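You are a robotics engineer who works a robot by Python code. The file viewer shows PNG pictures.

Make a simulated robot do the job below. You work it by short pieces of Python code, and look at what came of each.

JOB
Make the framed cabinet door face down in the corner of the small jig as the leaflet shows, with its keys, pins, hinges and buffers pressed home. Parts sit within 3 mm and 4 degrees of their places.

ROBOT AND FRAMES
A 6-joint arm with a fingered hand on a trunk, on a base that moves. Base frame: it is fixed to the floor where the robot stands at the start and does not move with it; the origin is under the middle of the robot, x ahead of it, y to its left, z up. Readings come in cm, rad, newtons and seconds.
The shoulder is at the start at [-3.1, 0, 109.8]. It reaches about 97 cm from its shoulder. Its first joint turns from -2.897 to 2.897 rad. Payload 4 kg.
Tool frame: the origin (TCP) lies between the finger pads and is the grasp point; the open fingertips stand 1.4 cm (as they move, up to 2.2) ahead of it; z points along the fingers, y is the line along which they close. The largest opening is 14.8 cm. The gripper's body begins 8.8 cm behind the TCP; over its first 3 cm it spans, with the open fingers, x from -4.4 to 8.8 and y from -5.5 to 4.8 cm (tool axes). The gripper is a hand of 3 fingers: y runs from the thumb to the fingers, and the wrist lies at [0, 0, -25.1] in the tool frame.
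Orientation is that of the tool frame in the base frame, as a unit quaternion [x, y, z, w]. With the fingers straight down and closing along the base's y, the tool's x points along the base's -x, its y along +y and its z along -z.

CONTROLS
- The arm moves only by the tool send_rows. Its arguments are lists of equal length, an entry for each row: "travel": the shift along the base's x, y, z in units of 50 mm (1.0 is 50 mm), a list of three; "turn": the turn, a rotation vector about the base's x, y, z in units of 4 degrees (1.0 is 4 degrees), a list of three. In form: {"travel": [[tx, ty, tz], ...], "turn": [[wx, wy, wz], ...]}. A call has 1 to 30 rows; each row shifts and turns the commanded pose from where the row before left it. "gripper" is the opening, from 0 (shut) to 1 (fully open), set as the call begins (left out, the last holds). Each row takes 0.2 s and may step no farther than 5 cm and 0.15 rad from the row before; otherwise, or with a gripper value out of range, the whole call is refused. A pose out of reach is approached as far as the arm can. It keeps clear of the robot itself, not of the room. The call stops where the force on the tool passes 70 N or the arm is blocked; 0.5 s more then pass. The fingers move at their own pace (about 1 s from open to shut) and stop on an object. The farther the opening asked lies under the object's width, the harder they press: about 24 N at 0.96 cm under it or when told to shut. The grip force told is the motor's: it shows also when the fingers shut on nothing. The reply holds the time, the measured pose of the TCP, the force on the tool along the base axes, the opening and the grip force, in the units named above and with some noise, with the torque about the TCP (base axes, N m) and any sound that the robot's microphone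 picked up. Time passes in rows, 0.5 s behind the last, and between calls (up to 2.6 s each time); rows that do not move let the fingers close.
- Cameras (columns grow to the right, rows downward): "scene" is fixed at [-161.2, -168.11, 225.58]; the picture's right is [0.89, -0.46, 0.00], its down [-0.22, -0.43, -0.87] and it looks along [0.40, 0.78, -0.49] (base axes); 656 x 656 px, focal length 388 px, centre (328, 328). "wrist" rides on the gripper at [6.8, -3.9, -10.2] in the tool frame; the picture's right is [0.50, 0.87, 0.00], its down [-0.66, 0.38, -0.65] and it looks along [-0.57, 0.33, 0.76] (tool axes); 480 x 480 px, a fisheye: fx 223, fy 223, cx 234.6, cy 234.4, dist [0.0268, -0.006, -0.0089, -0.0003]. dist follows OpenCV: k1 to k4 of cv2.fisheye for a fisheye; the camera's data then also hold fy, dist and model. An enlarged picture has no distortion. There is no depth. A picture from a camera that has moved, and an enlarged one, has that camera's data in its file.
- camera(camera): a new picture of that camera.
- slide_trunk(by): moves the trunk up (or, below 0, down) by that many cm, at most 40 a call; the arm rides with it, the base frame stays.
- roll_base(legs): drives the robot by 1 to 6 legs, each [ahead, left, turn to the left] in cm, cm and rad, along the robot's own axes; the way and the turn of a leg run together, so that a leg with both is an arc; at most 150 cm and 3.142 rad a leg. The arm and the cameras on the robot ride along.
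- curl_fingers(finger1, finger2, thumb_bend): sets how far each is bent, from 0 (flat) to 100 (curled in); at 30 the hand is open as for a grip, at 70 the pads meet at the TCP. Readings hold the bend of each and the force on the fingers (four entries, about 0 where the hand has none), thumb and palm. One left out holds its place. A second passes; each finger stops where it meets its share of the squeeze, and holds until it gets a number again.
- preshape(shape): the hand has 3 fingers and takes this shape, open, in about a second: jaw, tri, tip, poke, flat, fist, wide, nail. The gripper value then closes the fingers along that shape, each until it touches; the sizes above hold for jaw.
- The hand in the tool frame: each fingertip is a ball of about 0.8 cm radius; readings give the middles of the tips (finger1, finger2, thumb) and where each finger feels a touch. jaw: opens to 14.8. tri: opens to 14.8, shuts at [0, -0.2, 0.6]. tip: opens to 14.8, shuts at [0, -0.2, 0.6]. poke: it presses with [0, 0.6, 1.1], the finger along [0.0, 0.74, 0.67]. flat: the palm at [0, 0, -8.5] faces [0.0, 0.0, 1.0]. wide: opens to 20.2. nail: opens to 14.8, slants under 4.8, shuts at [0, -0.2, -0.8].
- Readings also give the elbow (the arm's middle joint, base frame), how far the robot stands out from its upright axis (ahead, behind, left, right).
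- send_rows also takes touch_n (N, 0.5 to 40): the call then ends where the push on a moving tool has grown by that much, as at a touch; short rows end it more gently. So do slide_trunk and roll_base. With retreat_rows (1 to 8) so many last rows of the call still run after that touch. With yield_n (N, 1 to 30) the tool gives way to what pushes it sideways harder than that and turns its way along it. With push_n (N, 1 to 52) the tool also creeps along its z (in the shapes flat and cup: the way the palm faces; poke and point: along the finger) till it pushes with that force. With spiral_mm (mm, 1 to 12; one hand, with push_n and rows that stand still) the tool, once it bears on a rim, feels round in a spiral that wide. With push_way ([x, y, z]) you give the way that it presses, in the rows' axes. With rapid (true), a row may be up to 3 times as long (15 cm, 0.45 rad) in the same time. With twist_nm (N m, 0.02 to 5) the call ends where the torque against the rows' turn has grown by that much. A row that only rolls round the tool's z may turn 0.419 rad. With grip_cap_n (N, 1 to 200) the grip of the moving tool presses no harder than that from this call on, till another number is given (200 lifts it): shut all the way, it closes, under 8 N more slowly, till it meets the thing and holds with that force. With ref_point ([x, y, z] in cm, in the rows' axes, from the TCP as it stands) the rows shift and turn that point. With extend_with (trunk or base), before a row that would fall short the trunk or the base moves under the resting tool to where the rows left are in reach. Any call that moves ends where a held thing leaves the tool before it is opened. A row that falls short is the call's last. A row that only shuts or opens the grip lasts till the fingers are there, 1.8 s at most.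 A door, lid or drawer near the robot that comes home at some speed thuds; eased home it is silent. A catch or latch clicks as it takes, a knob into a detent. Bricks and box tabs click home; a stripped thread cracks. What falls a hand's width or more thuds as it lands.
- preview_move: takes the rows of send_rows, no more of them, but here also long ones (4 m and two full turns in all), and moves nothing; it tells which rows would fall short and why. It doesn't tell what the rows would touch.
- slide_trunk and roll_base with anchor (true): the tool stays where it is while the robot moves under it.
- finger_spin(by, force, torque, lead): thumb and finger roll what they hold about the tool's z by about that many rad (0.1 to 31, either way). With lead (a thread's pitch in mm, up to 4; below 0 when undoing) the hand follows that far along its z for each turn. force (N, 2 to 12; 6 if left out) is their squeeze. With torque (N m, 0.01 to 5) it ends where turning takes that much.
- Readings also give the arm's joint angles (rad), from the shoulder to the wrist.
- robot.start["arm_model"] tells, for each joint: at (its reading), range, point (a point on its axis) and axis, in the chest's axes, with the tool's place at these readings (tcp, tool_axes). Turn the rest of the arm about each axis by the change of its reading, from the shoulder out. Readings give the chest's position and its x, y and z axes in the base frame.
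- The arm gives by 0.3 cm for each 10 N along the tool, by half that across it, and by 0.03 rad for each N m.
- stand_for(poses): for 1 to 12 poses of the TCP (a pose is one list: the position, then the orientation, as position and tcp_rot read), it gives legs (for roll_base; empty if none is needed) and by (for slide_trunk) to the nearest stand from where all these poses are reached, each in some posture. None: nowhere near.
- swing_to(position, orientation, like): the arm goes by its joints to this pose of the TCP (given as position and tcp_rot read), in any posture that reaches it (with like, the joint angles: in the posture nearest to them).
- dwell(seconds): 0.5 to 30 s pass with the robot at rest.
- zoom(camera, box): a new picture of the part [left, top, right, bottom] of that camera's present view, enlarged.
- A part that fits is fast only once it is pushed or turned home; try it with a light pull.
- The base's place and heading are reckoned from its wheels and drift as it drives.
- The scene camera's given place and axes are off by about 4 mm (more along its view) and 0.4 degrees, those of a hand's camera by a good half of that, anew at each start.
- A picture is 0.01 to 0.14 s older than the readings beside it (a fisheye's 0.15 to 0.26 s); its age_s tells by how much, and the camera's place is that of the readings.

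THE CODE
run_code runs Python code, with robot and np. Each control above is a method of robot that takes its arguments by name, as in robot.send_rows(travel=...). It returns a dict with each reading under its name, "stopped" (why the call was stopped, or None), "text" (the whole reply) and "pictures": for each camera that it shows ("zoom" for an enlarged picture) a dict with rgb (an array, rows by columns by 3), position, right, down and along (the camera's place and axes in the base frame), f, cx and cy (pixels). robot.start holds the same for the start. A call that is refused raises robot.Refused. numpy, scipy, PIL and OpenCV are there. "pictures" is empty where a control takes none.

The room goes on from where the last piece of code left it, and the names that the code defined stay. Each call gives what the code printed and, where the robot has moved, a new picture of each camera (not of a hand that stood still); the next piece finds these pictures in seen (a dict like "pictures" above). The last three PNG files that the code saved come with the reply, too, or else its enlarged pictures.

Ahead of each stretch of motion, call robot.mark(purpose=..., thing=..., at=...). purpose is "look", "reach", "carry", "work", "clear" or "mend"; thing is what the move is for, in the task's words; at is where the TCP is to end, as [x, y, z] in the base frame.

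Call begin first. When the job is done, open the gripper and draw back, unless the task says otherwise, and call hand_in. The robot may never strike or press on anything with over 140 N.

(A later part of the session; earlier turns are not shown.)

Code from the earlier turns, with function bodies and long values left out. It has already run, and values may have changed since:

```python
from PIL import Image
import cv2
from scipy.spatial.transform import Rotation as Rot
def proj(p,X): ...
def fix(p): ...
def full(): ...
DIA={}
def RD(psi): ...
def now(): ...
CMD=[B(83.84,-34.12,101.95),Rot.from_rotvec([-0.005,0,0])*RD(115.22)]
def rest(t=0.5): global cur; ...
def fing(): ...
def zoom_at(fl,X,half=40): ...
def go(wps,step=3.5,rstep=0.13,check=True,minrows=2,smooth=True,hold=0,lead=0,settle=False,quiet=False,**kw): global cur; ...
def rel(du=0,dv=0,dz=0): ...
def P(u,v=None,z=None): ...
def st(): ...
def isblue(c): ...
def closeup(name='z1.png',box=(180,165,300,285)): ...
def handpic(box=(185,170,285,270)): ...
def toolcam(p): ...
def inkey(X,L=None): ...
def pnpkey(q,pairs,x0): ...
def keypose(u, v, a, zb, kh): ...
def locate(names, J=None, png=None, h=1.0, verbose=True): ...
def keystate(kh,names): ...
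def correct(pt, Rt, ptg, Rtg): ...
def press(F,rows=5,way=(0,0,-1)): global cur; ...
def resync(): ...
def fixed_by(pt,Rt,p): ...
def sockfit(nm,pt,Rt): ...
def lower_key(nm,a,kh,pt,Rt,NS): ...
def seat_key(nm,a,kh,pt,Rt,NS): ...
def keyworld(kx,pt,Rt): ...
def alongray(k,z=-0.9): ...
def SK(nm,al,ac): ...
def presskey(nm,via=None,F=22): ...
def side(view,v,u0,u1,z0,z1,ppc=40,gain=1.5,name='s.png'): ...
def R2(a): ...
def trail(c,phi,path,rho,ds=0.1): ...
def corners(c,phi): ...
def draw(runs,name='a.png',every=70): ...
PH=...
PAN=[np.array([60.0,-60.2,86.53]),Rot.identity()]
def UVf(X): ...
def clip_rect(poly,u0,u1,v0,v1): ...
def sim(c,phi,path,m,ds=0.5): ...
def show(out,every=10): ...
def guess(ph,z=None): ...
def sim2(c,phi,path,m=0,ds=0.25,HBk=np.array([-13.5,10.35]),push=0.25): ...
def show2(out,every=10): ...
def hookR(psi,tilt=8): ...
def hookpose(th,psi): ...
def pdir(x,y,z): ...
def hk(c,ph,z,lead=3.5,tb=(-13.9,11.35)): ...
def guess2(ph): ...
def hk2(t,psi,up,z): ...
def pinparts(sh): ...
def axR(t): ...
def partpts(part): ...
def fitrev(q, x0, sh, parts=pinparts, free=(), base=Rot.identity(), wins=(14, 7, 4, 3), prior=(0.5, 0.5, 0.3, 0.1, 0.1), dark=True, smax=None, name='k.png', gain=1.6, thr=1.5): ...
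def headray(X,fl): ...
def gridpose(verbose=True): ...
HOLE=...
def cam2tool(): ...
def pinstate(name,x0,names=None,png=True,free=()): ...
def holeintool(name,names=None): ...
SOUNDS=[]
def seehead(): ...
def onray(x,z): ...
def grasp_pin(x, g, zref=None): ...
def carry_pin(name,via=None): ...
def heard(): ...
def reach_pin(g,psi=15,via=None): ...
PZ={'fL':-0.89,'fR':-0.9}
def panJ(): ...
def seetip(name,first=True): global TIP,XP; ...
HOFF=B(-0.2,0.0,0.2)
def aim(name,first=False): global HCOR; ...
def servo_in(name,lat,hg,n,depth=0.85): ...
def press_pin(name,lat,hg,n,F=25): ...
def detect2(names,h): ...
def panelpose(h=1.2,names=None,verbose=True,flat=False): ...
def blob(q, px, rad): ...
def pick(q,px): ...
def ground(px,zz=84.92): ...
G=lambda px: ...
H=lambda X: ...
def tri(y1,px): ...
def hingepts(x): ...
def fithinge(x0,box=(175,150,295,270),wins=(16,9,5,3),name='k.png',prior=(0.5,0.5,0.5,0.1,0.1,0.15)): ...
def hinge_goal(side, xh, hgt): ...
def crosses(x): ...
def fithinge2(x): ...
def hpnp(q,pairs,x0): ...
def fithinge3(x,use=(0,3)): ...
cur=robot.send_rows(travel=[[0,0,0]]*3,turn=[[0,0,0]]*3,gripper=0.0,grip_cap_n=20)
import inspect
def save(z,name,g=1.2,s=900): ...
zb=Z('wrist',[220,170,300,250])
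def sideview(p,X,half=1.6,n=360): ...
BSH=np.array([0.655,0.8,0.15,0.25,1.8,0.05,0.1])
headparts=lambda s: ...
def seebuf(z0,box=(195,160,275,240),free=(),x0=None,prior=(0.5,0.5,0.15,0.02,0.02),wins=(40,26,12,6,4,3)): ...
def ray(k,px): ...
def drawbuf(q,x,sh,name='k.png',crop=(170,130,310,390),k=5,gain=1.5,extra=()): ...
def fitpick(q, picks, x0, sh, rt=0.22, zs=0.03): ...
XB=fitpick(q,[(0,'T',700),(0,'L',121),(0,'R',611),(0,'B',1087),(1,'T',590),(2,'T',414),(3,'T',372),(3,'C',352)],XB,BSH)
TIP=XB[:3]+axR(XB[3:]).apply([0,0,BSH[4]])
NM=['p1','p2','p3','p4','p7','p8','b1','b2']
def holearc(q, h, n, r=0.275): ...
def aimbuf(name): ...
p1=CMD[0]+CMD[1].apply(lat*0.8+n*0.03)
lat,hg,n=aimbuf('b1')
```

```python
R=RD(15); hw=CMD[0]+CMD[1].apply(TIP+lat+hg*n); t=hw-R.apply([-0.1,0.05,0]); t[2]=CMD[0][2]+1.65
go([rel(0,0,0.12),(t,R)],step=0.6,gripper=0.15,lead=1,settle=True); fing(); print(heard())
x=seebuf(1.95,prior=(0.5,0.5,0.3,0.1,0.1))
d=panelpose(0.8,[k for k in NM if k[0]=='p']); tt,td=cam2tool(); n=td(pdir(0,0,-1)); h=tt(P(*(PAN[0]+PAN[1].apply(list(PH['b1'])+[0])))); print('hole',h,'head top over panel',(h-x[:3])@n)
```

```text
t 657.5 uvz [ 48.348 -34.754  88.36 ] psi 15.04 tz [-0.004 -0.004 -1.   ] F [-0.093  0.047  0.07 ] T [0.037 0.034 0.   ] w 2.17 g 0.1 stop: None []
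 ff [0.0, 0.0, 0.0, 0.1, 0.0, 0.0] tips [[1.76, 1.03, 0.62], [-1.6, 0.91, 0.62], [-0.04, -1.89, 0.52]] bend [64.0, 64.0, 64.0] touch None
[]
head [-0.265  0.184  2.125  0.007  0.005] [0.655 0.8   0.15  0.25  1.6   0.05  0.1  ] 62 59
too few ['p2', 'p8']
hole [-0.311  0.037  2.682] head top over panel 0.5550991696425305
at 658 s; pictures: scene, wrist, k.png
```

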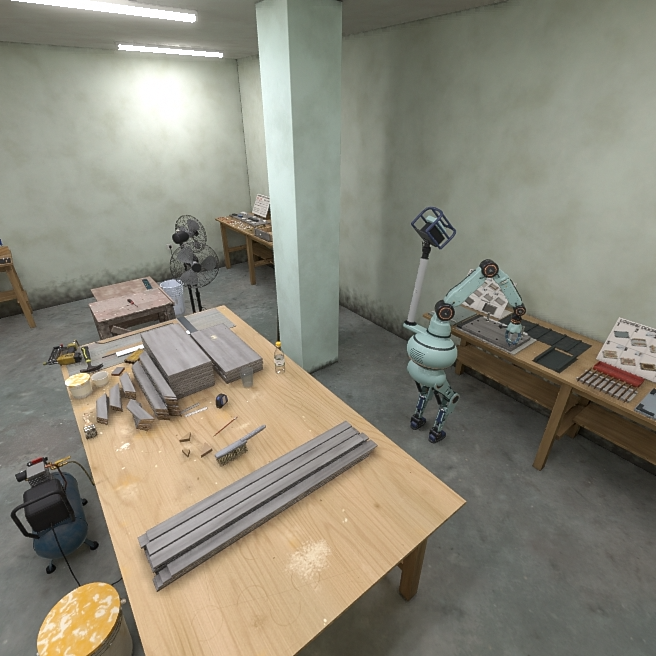

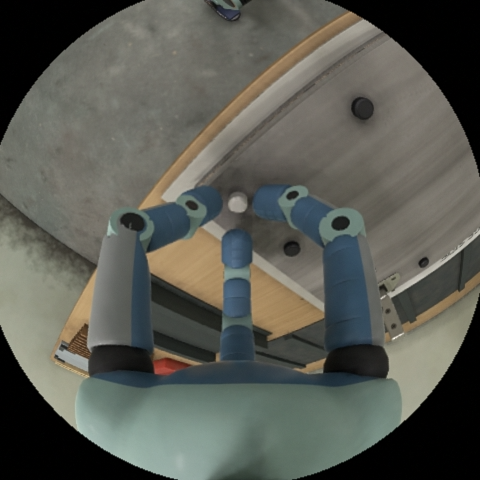

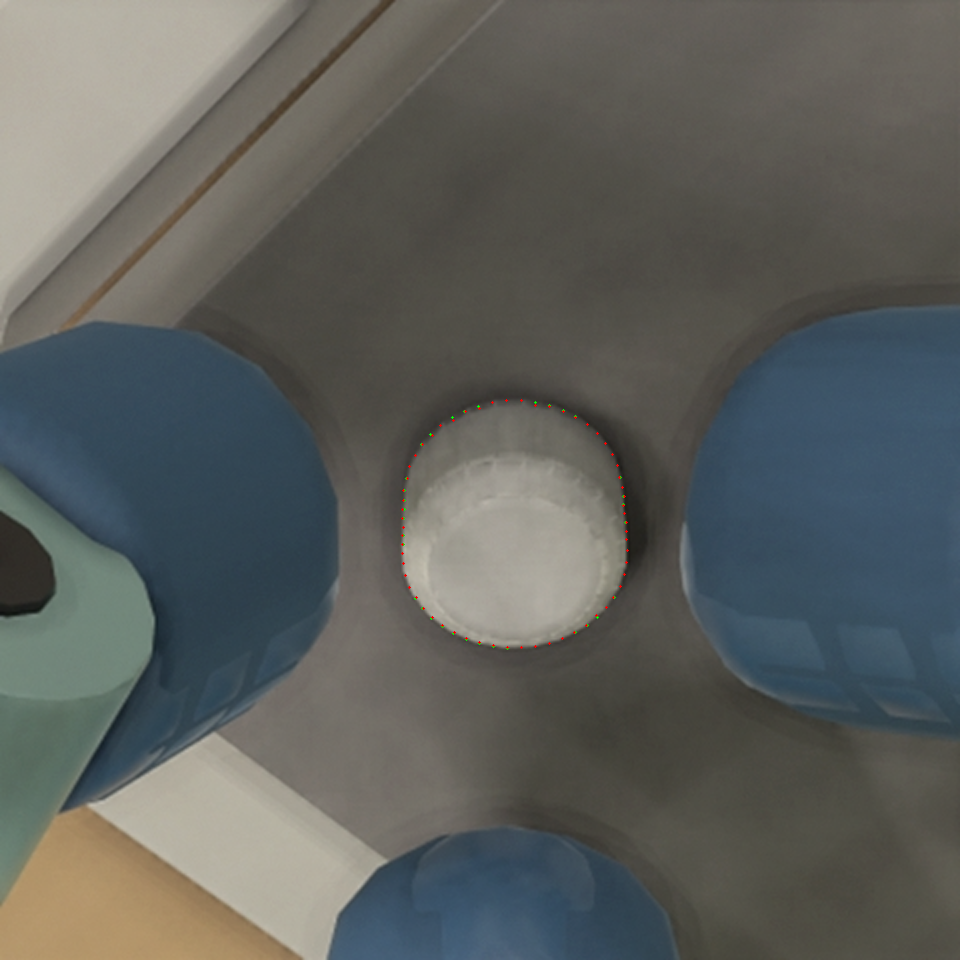

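```python
def pressbuf(name,x,F=25):
    u,v=HOLE[name]; robot.mark(purpose='work',thing='buffer',at=list(map(float,P(u,v,87.7))))
    sh=CMD[1].apply([x[0]+0.1,x[1]-0.05,0])*0.7; hs=[]
    go([(CMD[0]+sh+[0,0,-0.05],CMD[1])],step=0.1,minrows=2,gripper=0.0,hold=1,quiet=True); hs+=heard()
    go([rel(0,0,-1.5)],step=0.35,touch_n=8,quiet=True); hs+=heard(); print('first stop z',now()[0][2],cur['stopped'] is not None,hs); fing()
    press(F,rows=7); hs+=heard(); rest(); hs+=heard(); st(); print('sounds',hs); SOUNDS.append((name,hs)); closeup('z2.png',(195,160,275,240)); return hs
hs=pressbuf('b1',onray(x,2.05))
d=panelpose(0.8,[k for k in NM if k[0]=='p']); tt,td=cam2tool(); h=tt(P(*(PAN[0]+PAN[1].apply(list(PH['b1'])+[0])))); print('hole',h)
```

```text
first stop z 87.83 True ['heard: snap']
 ff [0.0, 0.0, 0.0, 0.0, 0.0, 0.0] tips [[0.65, 0.38, 0.65], [-0.67, 0.45, 0.66], [-0.06, -0.58, 0.76]] bend [70.0, 70.0, 70.0] touch None
t 662.2 uvz [ 48.529 -35.05   87.56 ] psi 15.04 tz [ 0.006 -0.008 -1.   ] F [ 1.055  0.675 20.72 ] T [0.051 0.001 0.03 ] w 0.01 g 5.0 stop: None []
 ff [18.1, 16.0, 0.0, 0.1, 15.2, 0.0] tips [[0.65, 0.38, 0.65], [-0.67, 0.45, 0.66], [-0.04, -0.57, 0.54]] bend [70.0, 70.0, 70.0] touch [[0.51, 0.18, 1.22], [-0.3, 0.18, 1.12], [-0.06, -0.34, 0.92]]
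[]
t 662.8 uvz [ 48.529 -35.05   87.56 ] psi 15.04 tz [ 0.005 -0.01  -1.   ] F [-0.307  0.898 25.15 ] T [ 0.084  0.015 -0.01 ] w 0.01 g 5.3 stop: None []
sounds ['heard: snap']
too few ['p3', 'p8']
hole [-0.265 -0.06   1.994]
at 663 s; pictures: scene, wrist, z2.png
```

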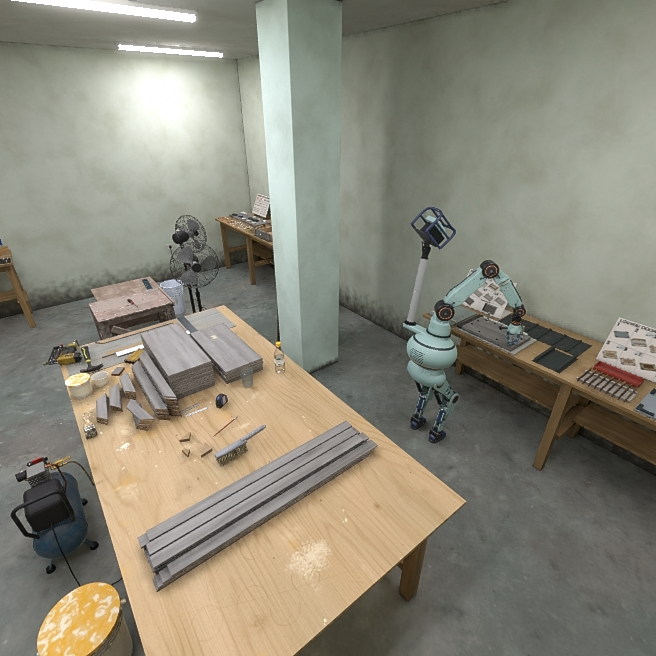

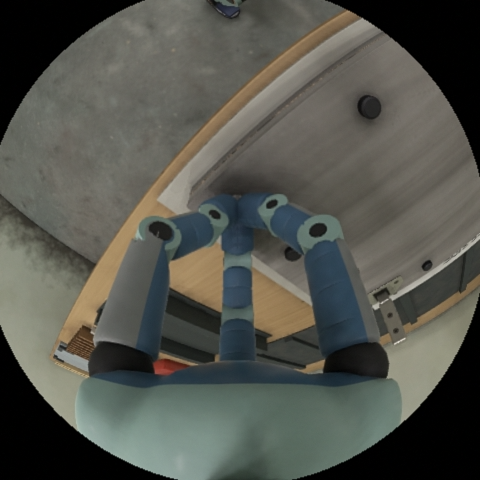

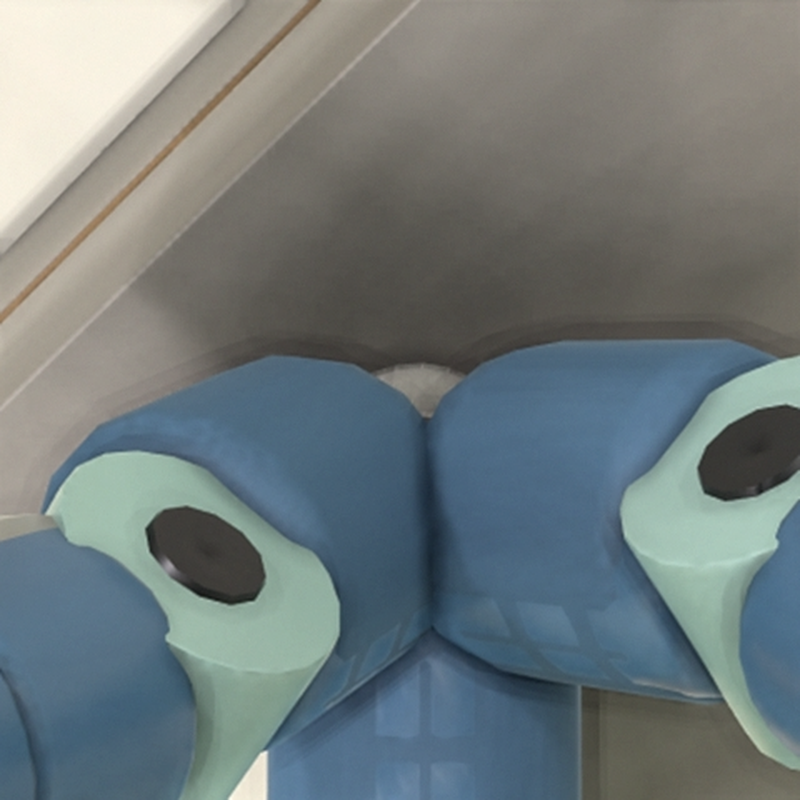

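```python
f=fix(zb)
def hit(f,px,z):
    d=f['along']+f['right']*(px[0]-f['cx'])/f['f']+f['down']*(px[1]-f['cy'])/f['f']; return UVf(f['position']+d*(z-f['position'][2])/d[2])
a1=hit(f,np.array([222,428])*480/1100-.3,84.82); a2=hit(f,np.array([812,935])*480/1100-.3,84.82); print(a1,a2,a2-a1)
g=np.array([69.86,32.32])+(a2-a1)[:2]; R=RD(15)
robot.mark(purpose='reach',thing='buffer',at=list(map(float,P(g[0],g[1],85.1))))
z0=now()[0][2]
go([(CMD[0]+[0,0,2.8],CMD[1]),(P(50.3,-29.5,92.0),R),(P(57.0,-4,93.5),R),(P(68.5,23,92.2),R),(P(g[0],g[1],89.0),R),(P(g[0],g[1],86.9),R)],step=3.0,gripper=0.17,lead=0,settle=True) if False else None
go([(CMD[0]+[0,0,1.2],CMD[1])],step=0.6,quiet=True)
go([(CMD[0]+[0,0,1.8],CMD[1]),(P(50.3,-29.5,92.0),R),(P(57.0,-4,93.5),R),(P(68.5,23,92.2),R),(P(g[0],g[1],89.0),R),(P(g[0],g[1],86.9),R)],step=3.0,gripper=0.17,settle=True); fing()
zz=UVf(now()[0])[2]-84.82; x=seebuf(zz,prior=(0.5,0.5,0.3,0.02,0.02)); print(zz)
```

```text
[69.783 32.19  84.82 ] [74.821 32.173 84.82 ] [ 5.038 -0.017  0.   ]
t 670.7 uvz [75.116 32.336 86.75 ] psi 15.04 tz [ 0.    -0.008 -1.   ] F [-0.073 -0.241 -0.03 ] T [0.012 0.008 0.01 ] w 2.59 g 0.0 stop: None []
 ff [0.0, 0.0, 0.1, 0.0, 0.0, 0.0] tips [[1.76, 1.0, 0.57], [-1.86, 1.11, 0.61], [-0.03, -2.07, 0.6]] bend [63.0, 63.0, 63.0] touch None
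head [-0.044 -0.157  1.956 -0.001  0.001] [0.655 0.8   0.15  0.25  1.6   0.05  0.1  ] 56 55
1.9300000000000068
at 671 s; pictures: scene, wrist, k.png
```

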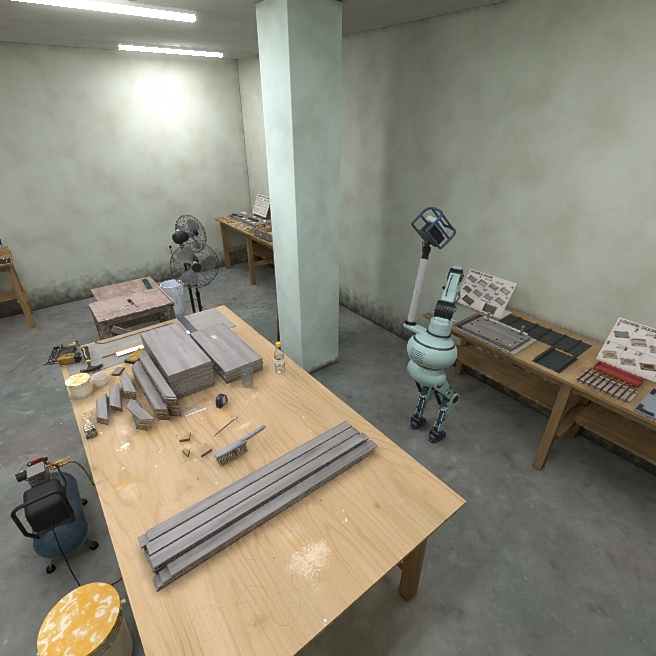

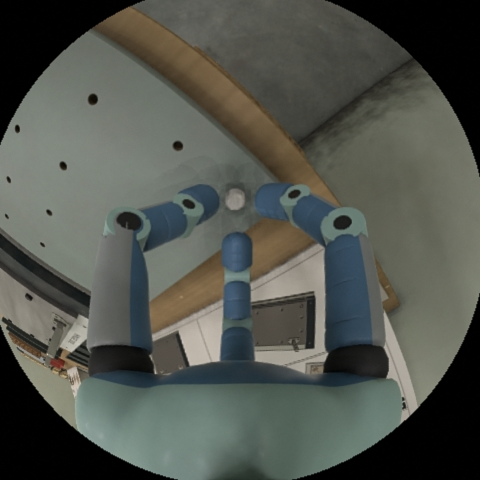

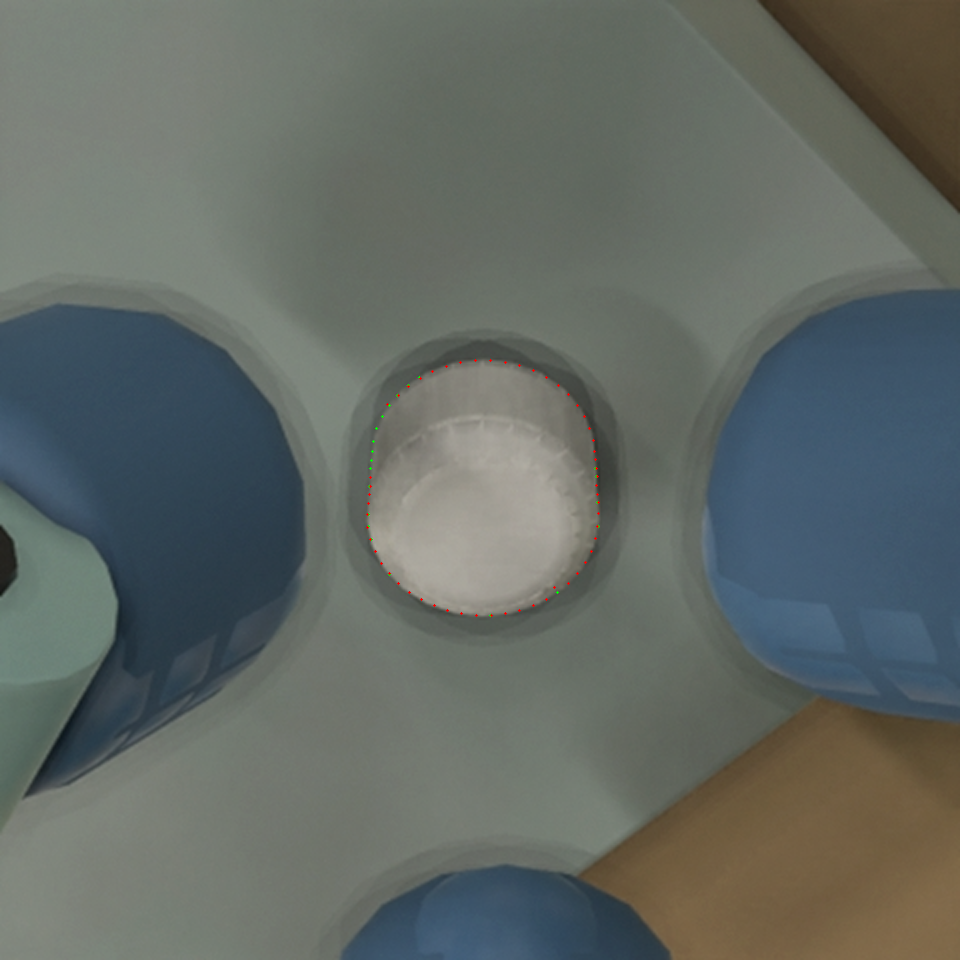

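```python
d=onray(x,1.95)-np.array([-0.06,0.01,0.30]); w=CMD[1].apply(d); print(w)
go([(CMD[0]+[w[0],w[1],-0.7],CMD[1]),(CMD[0]+w,CMD[1])],step=0.45,touch_n=2.5,settle=True); fing()
x=seebuf(0.3,box=(195,175,275,255),prior=(0.5,0.5,0.3,0.02,0.02))
d=x[:3]-np.array([-0.05,0.0,0.29]); print(d)
if np.linalg.norm(d[:2])<0.22 and abs(d[2])<0.16:
    w=CMD[1].apply(d*np.array([0.7,0.7,0.6]))
    if cur['mean force'][2]>0.8: w[2]=max(w[2],0.04)
    go([(CMD[0]+w,CMD[1])],step=0.3,minrows=1,gripper=0.0,grip_cap_n=7,hold=5); fing()
    closeup('z1.png',(195,175,275,255))
```

```text
[-0.161 -0.054 -1.65 ]
t 672.7 uvz [74.918 32.138 85.16 ] psi 15.04 tz [ 0.    -0.008 -1.   ] F [-0.167  0.03   0.25 ] T [ 0.013  0.018 -0.04 ] w 2.59 g 0.0 stop: None []
 ff [0.0, 0.0, 0.1, 0.0, 0.0, 0.0] tips [[1.76, 1.0, 0.57], [-1.86, 1.11, 0.61], [-0.03, -2.07, 0.6]] bend [63.0, 63.0, 63.0] touch None
head [-0.09  -0.032  0.336 -0.001  0.001] [0.655 0.8   0.15  0.25  1.6   0.05  0.1  ] 64 63
[-0.04  -0.032  0.046]
t 674.9 uvz [74.805 32.3   85.21 ] psi 15.04 tz [ 0.    -0.008 -1.   ] F [-0.226  0.101  0.09 ] T [-0.051 -0.001  0.04 ] w 1.03 g 6.8 stop: None []
 ff [6.1, 5.9, 0.1, 0.1, 5.8, 0.0] tips [[1.02, 0.65, 0.62], [-1.16, 0.75, 0.53], [0.0, -1.11, 0.46]] bend [68.0, 67.0, 68.0] touch [[0.48, 0.27, 0.51], [-0.67, 0.43, 0.51], [-0.07, -0.54, 0.54]]
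at 675 s; pictures: scene, wrist, k.png, z1.png
```

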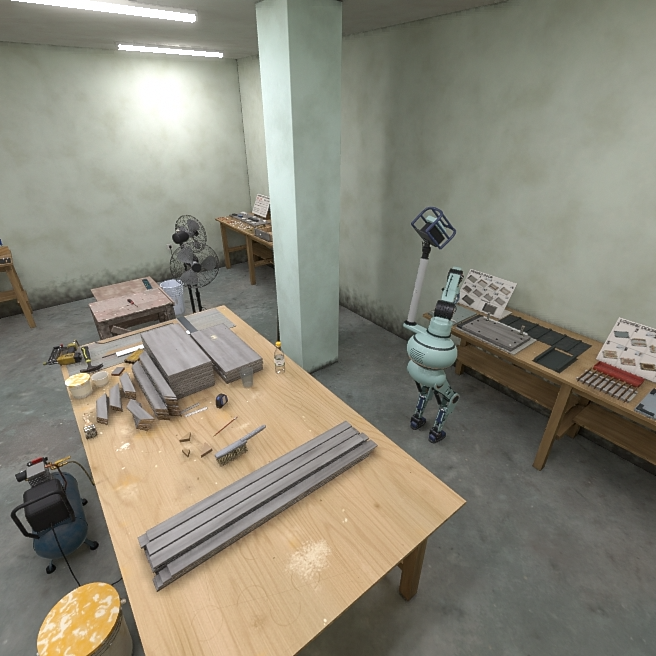

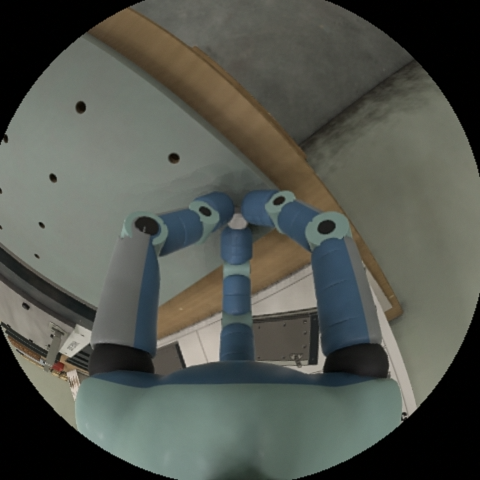

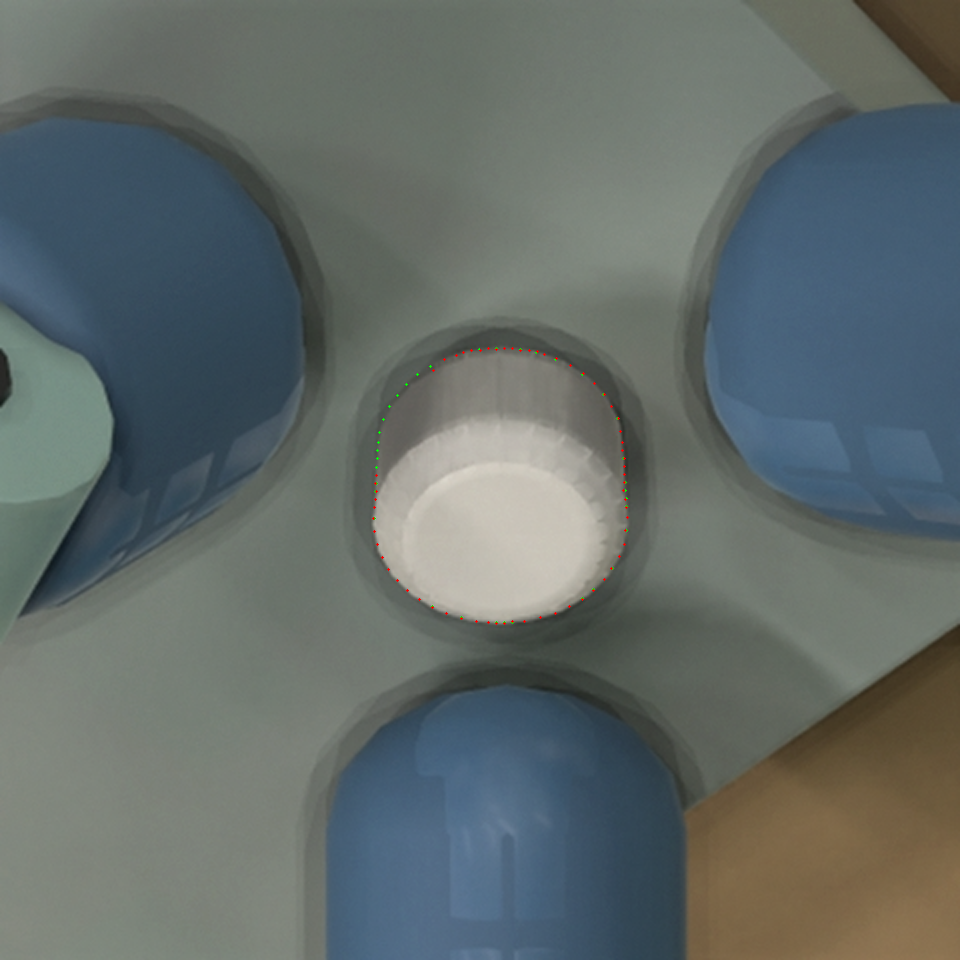

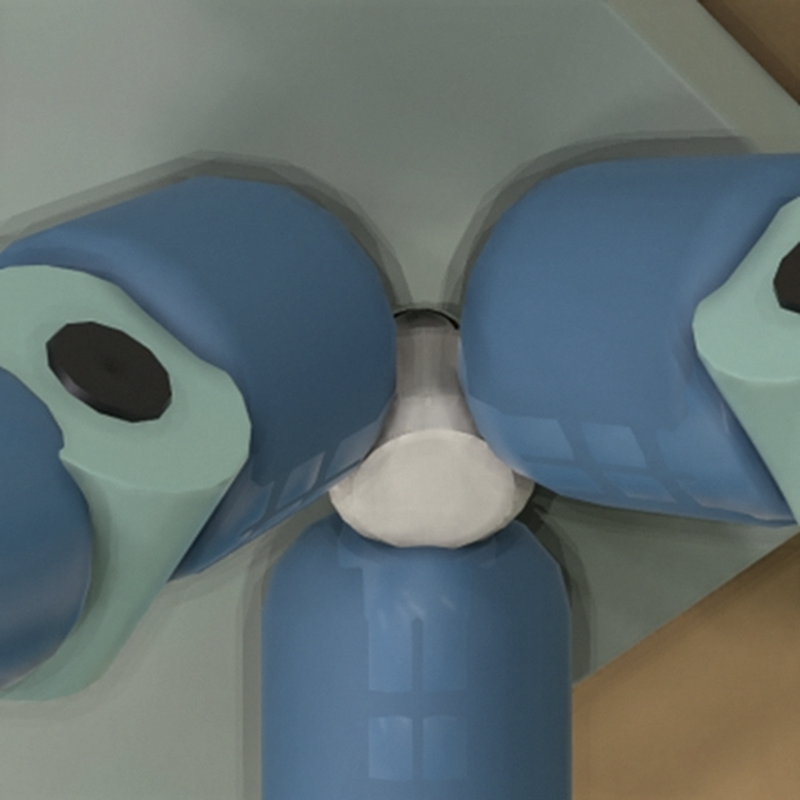

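```python
robot.mark(purpose='carry',thing='buffer',at=list(map(float,P(48.56,-0.46,87.1))))
go([rel(0,0,1.6)],step=0.6); fing()
q,z=handpic((197,170,277,250)); drawbuf(q,XB,BSH)
```

```text
t 676.2 uvz [74.811 32.279 86.79 ] psi 15.04 tz [ 0.    -0.008 -1.   ] F [-0.123 -0.689  0.3  ] T [ 0.03  -0.005 -0.01 ] w 1.03 g 6.8 stop: None []
 ff [6.1, 6.0, 0.1, 0.0, 5.7, 0.0] tips [[1.02, 0.65, 0.62], [-1.16, 0.75, 0.53], [0.0, -1.11, 0.46]] bend [68.0, 67.0, 68.0] touch [[0.46, 0.31, 0.48], [-0.7, 0.5, 0.51], [0.0, -0.53, 0.68]]
at 676 s; pictures: scene, wrist, k.png
```

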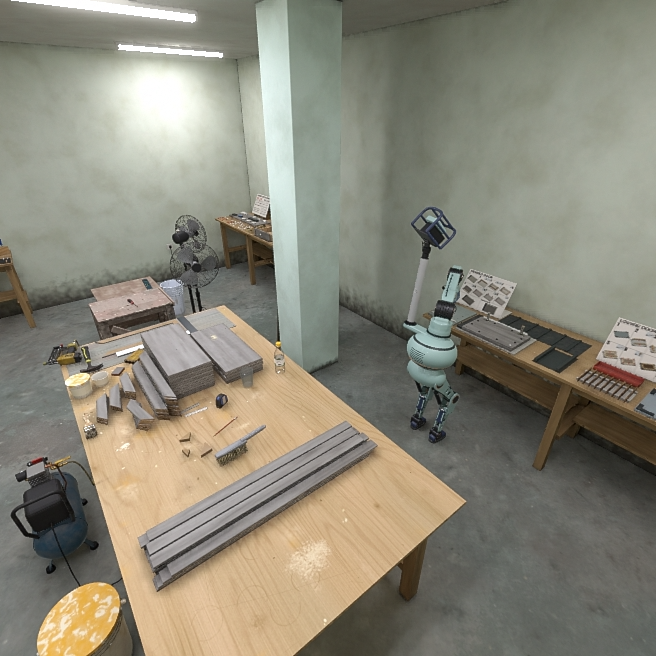

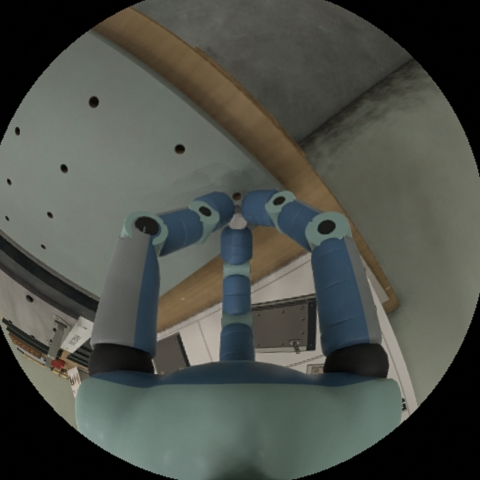

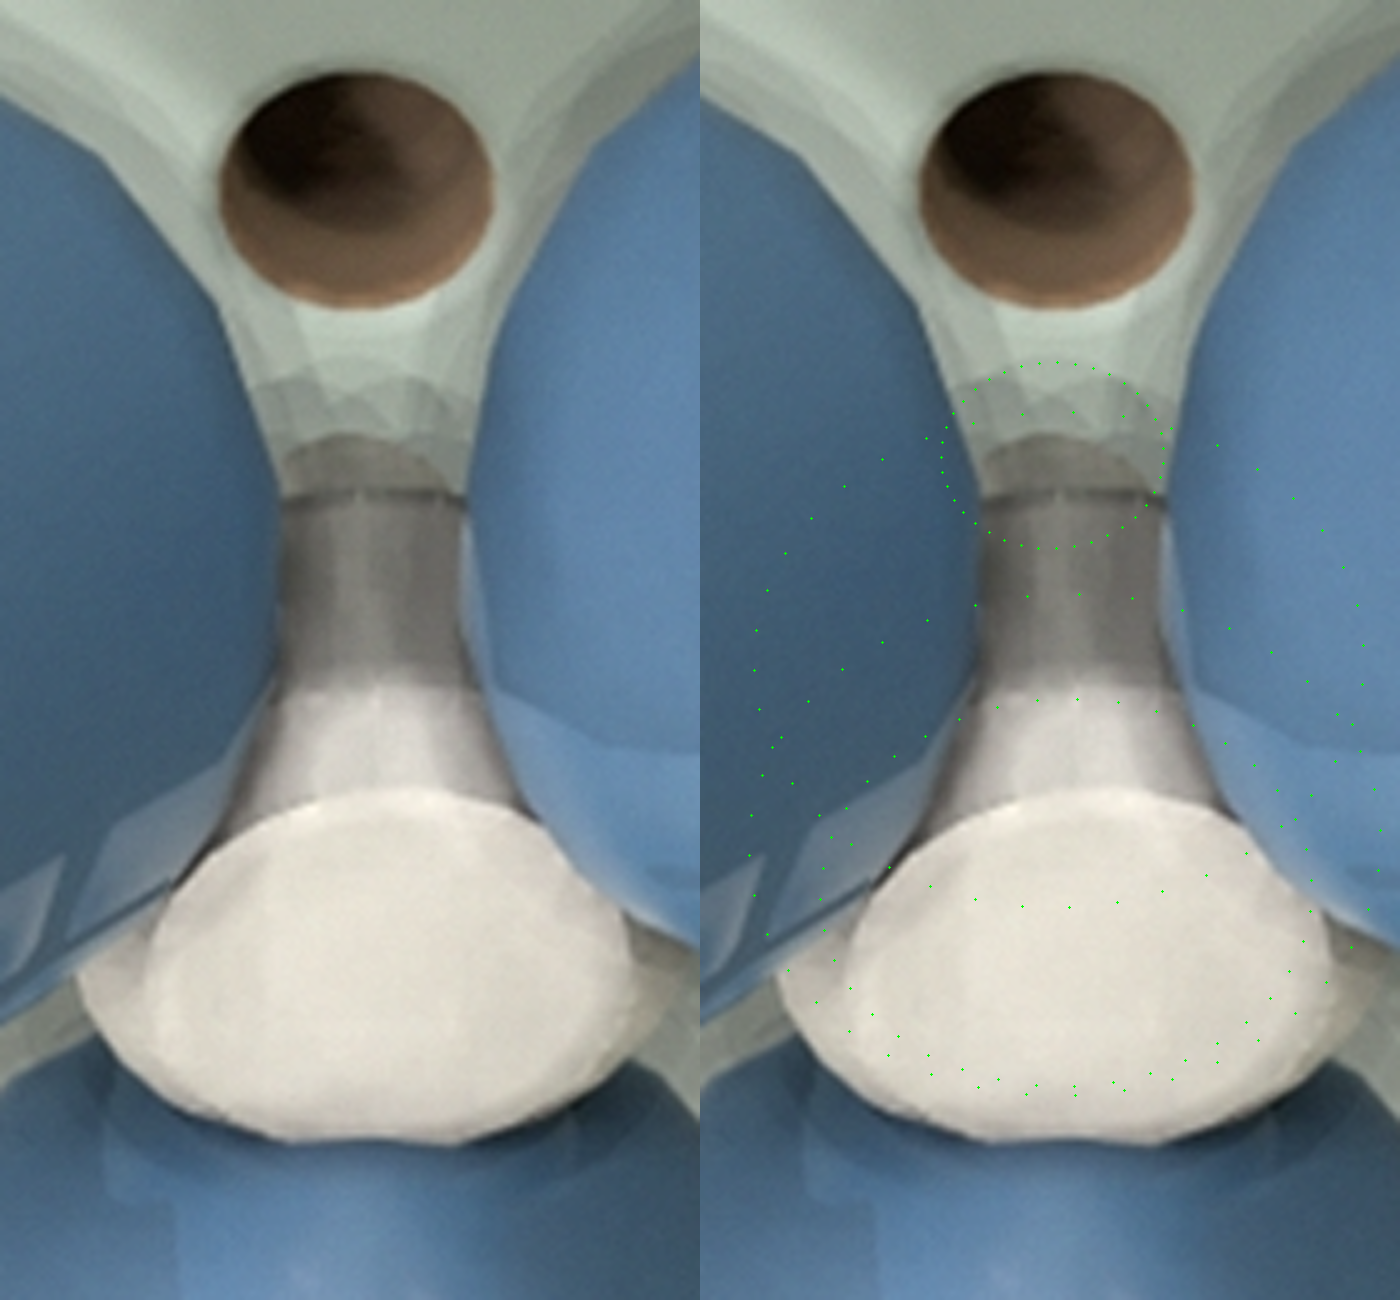

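```python
XB=fitpick(q,[(0,'T',788),(0,'L',149),(0,'R',631),(1,'T',682),(2,'T',492),(3,'T',433),(3,'C',356)],np.r_[XB[:2],0.33,0,0],BSH)
TIP=XB[:3]+axR(XB[3:]).apply([0,0,BSH[4]]); ax=axR(XB[3:]).apply([0,0,1]); rv=np.cross(ax,[0,0.006,1]); print('TIP',TIP,'lean',np.degrees(np.linalg.norm(rv)))
u,v=HOLE['b2']; R=RD(15)*Rot.from_rotvec(rv*0.85); off=RD(15).apply([-0.1,0.02,1.87])-R.apply(TIP); print(off)
go([(CMD[0]+[0,0,2.2],CMD[1]),(P(69.5,26,91.3),RD(15)),(P(52.0,4.0,91.0),R),(P(u,v,89.3)+HOFF+off,R),(P(u,v,88.15)+HOFF+off,R)],step=3.0,settle=True); fing()
PAN[0]=np.array([58.85,-17.66,85.5]); PAN[1]=Rot.from_rotvec([0,0,-np.pi/2])
NM=['p1','p2','p3','p4','p5','p6','p7','p8','b2']
d=panelpose(0.8,NM); lat,hg,n=aimbuf('b2')
```

```text
fit [-0.303  0.21   0.33   0.052  0.022] res [-1. -1.  0.  1. -1.  1.  0.]
TIP [-0.268  0.126  1.928] lean 3.559379139412677
[-0.269  0.099  0.044]
t 680.4 uvz [48.226 -0.388 88.41 ] psi 15.33 tz [ 0.049 -0.012 -0.999] F [-0.199  0.422 -0.17 ] T [ 0.02  -0.004 -0.02 ] w 1.02 g 7.3 stop: None []
 ff [6.0, 6.0, 0.0, 0.0, 5.3, 0.0] tips [[0.95, 0.53, 0.64], [-1.16, 0.75, 0.53], [0.0, -1.11, 0.46]] bend [68.0, 67.0, 68.0] touch [[0.51, 0.44, 0.56], [-0.72, 0.44, 0.46], [-0.01, -0.46, 0.55]]
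too few ['b2', 'p5']
too few ['p5']
hole [-0.395  0.196  2.932] arc minus fit [ 0.05  -0.087 -0.005] 51 (away 0.100 right -0.027) height 1.00
at 680 s; pictures: scene, wrist, o.png, k.png
```

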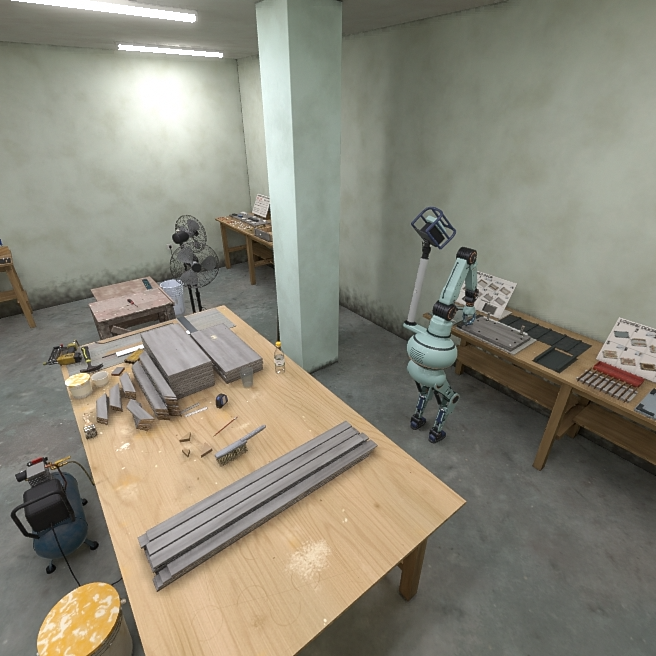

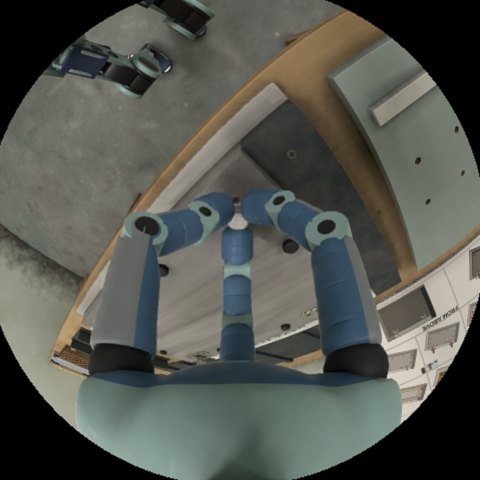

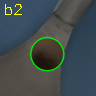

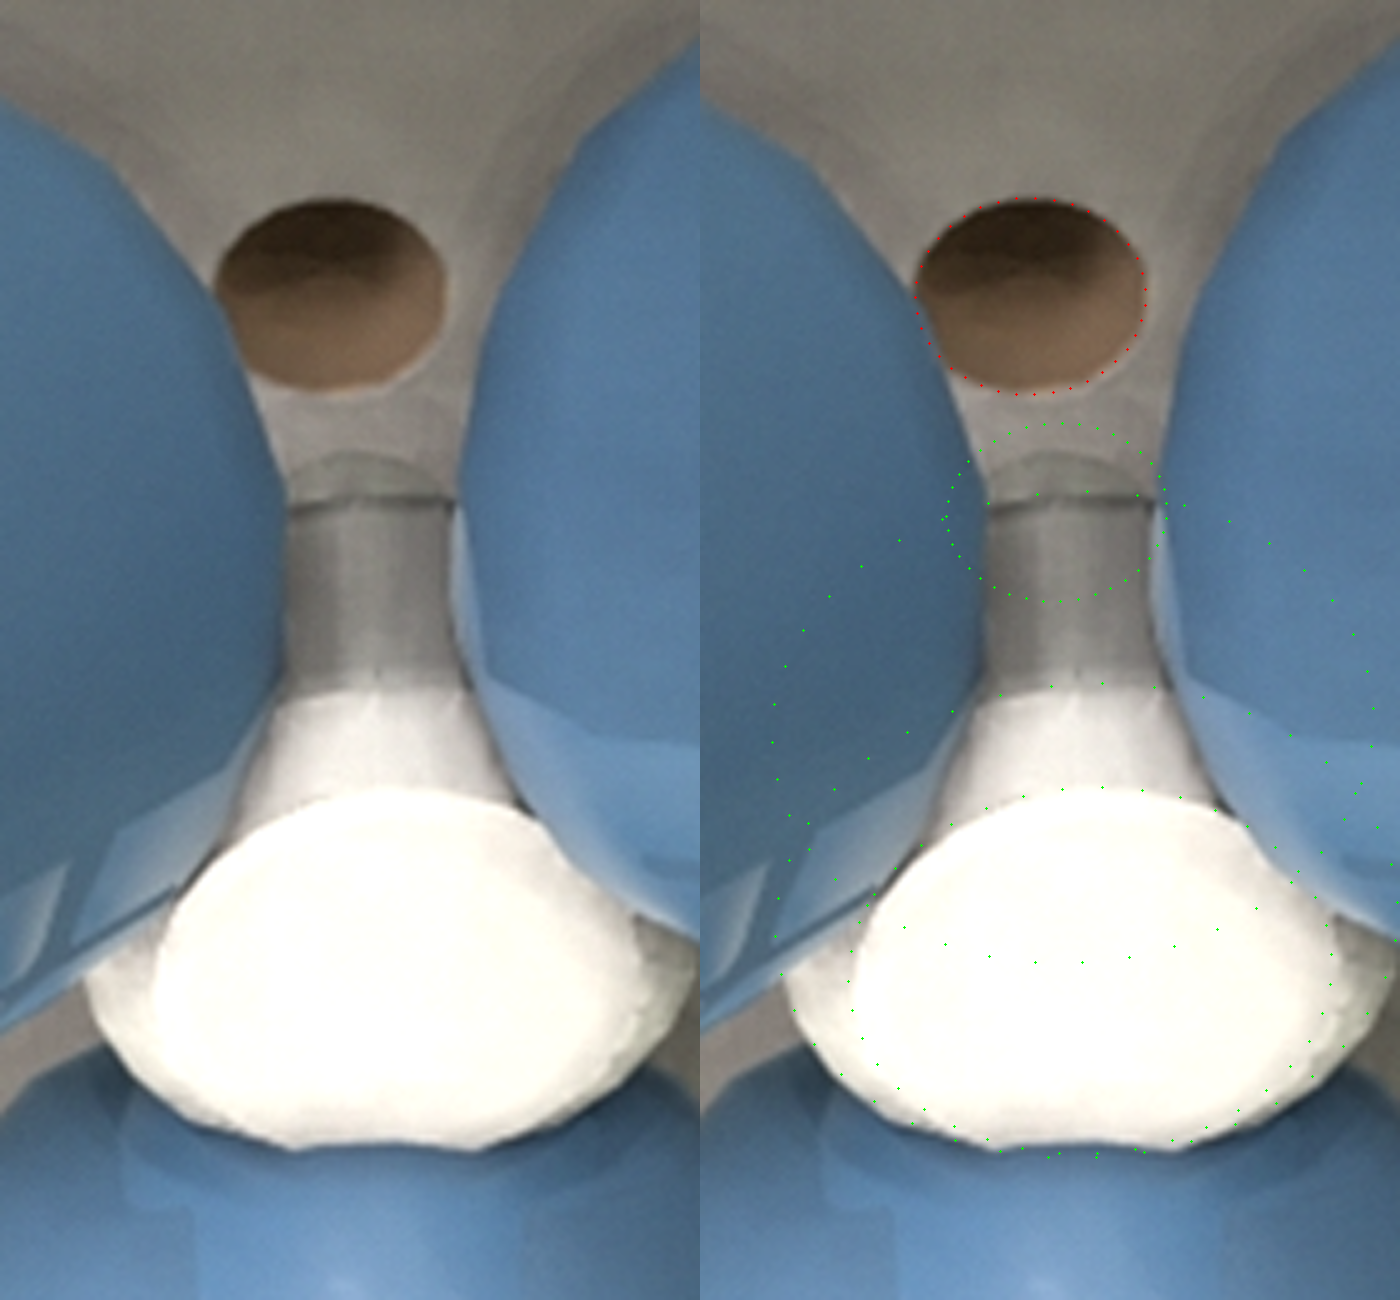

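```python
print(PZ, DIA)
XB=fitpick(q if False else handpic((197,170,277,250))[0],[(0,'T',787),(0,'L',155),(0,'R',642),(1,'T',686),(2,'T',496),(3,'T',452),(3,'C',364)],np.r_[XB[:2],0.33,0,0],BSH)
TIP=XB[:3]+axR(XB[3:]).apply([0,0,BSH[4]]); print(TIP)
fl=full(); ims=[]
for k in ('p4','p5','p7','p3','p8'):
    X=P(*HOLE[k],86.0); zz_=zoom_at(fl,X)
    if zz_ is None: continue
    G_,ang=sideview(fix(zz_),X,half=1.5,n=280); uv=proj(fix(zz_),G_).astype(np.float32); im=cv2.remap(zz_['rgb'],uv[...,0],uv[...,1],cv2.INTER_CUBIC); im=np.clip(im*1.6,0,255).astype(np.uint8); cv2.putText(im,k,(4,14),0,0.5,(255,255,0),1); ims.append(im)
Image.fromarray(np.hstack(ims)).save('m.png')
```

```text
{'fL': -0.89, 'fR': -0.9} {'b1': 0.54, 'b2': 0.54, 'fL': 0.69, 'fR': 0.69, 'd1': 0.85, 'd2': 0.85, 'd3': 0.85, 'd4': 0.85}
fit [-0.301  0.229  0.326  0.039  0.   ] res [ 0.  2. -2. -2.  3. -1.  1.]
[-0.3    0.166  1.925]
at 680 s; pictures: m.png
```

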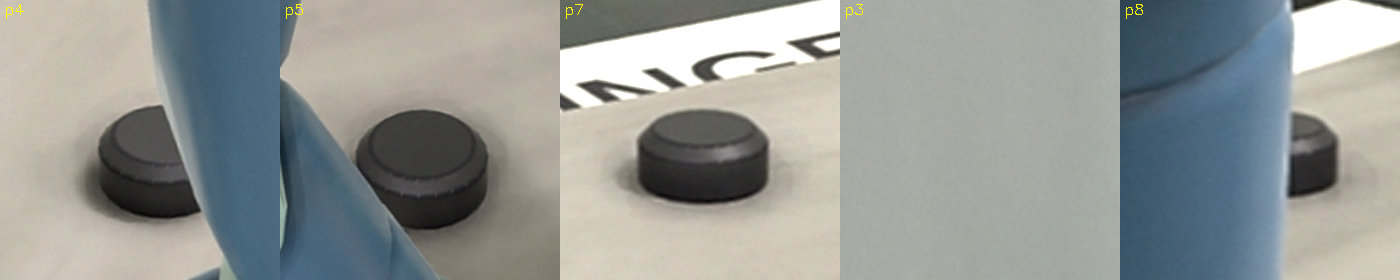

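```python
src=inspect.getsource(detect2).replace('>32','>38').replace("inf['inl']>=40 and inf['inl']>0.8*inf['n']","inf['inl']>=18 and inf['inl']>0.7*inf['n'] and k not in SKIP")
SKIP={'p8','p3','p6','p1','p2'}; exec(src,globals())
d=panelpose(0.8,NM); d=panelpose(0.8,NM)
tt,td=cam2tool(); print('with hole',tt(P(*(PAN[0]+PAN[1].apply(list(PH['b2'])+[0])))))
lat,hg,n=aimbuf('b2')
if abs(hg-1.03)<0.15 and np.linalg.norm(lat)<0.3:
    go([(CMD[0]+CMD[1].apply(lat+n*(hg-0.28)),CMD[1])],step=0.35,settle=True); lat,hg,n=aimbuf('b2')
```

```text
panel on ['b2', 'p4', 'p7', 'p5'] centre [ 58.67 -17.55  85.66] [ 0.01 -0.04  0.03] res [0.011 0.009 0.007 0.009]
panel on ['b2', 'p4', 'p7', 'p5'] centre [ 58.65 -17.54  85.68] [ 0.01 -0.03  0.02] res [0.018 0.015 0.01  0.013]
with hole [-0.238  0.038  2.746]
panel on ['p4', 'p7', 'p5'] centre [ 58.66 -17.54  85.68] [ 0.02 -0.06  0.09] res [0.002 0.002 0.002]
hole [-0.238  0.02   2.741] arc minus fit [-0.01   0.03   0.002] 51 (away -0.071 right -0.052) height 0.82
at 680 s; pictures: o.png, k.png
```

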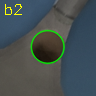

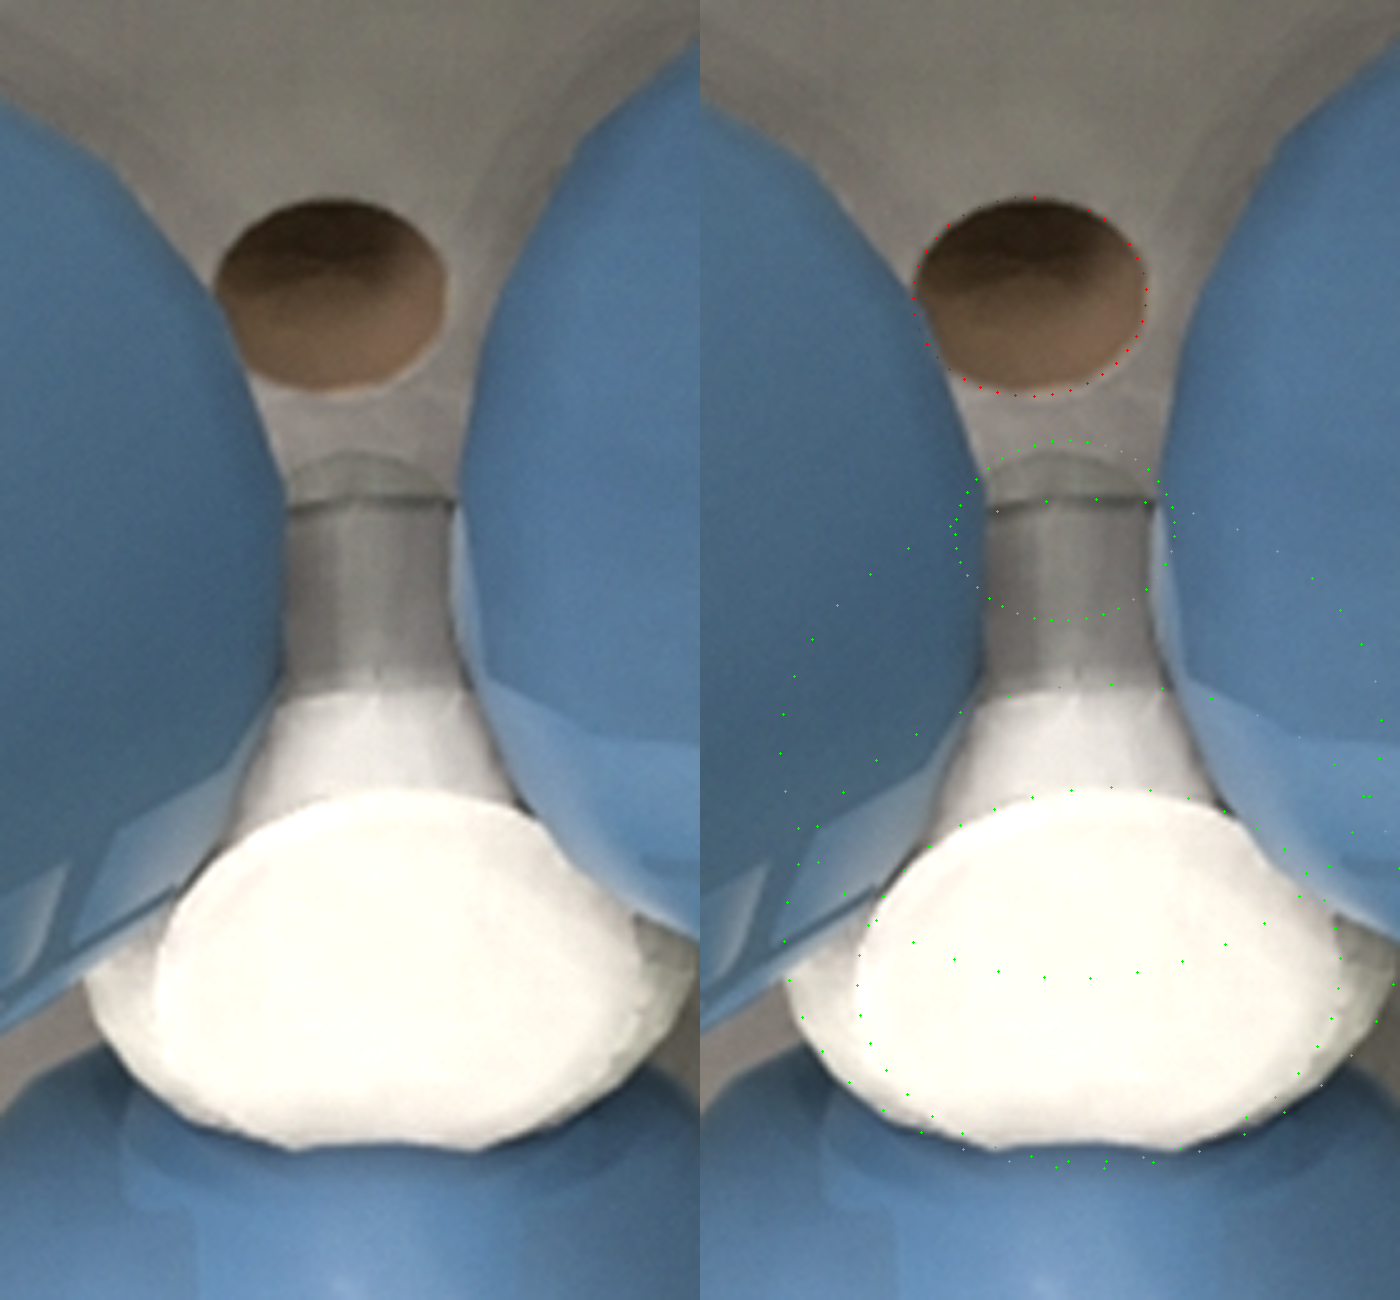

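```python
go([(CMD[0]+CMD[1].apply(lat+n*(hg-0.27)),CMD[1])],step=0.35,settle=True); lat,hg,n=aimbuf('b2')
```

```text
t 681.6 uvz [48.166 -0.214 87.83 ] psi 15.23 tz [ 0.049 -0.009 -0.999] F [-0.051  0.283 -0.29 ] T [ 0.023  0.016 -0.02 ] w 1.02 g 6.9 stop: None []
too few ['p4', 'p7']
hole [0.007 0.038 2.013] arc minus fit [-0.203  0.017  0.005] 16 (away -0.142 right -0.040) height 0.10
at 682 s; pictures: scene, wrist, k.png
```

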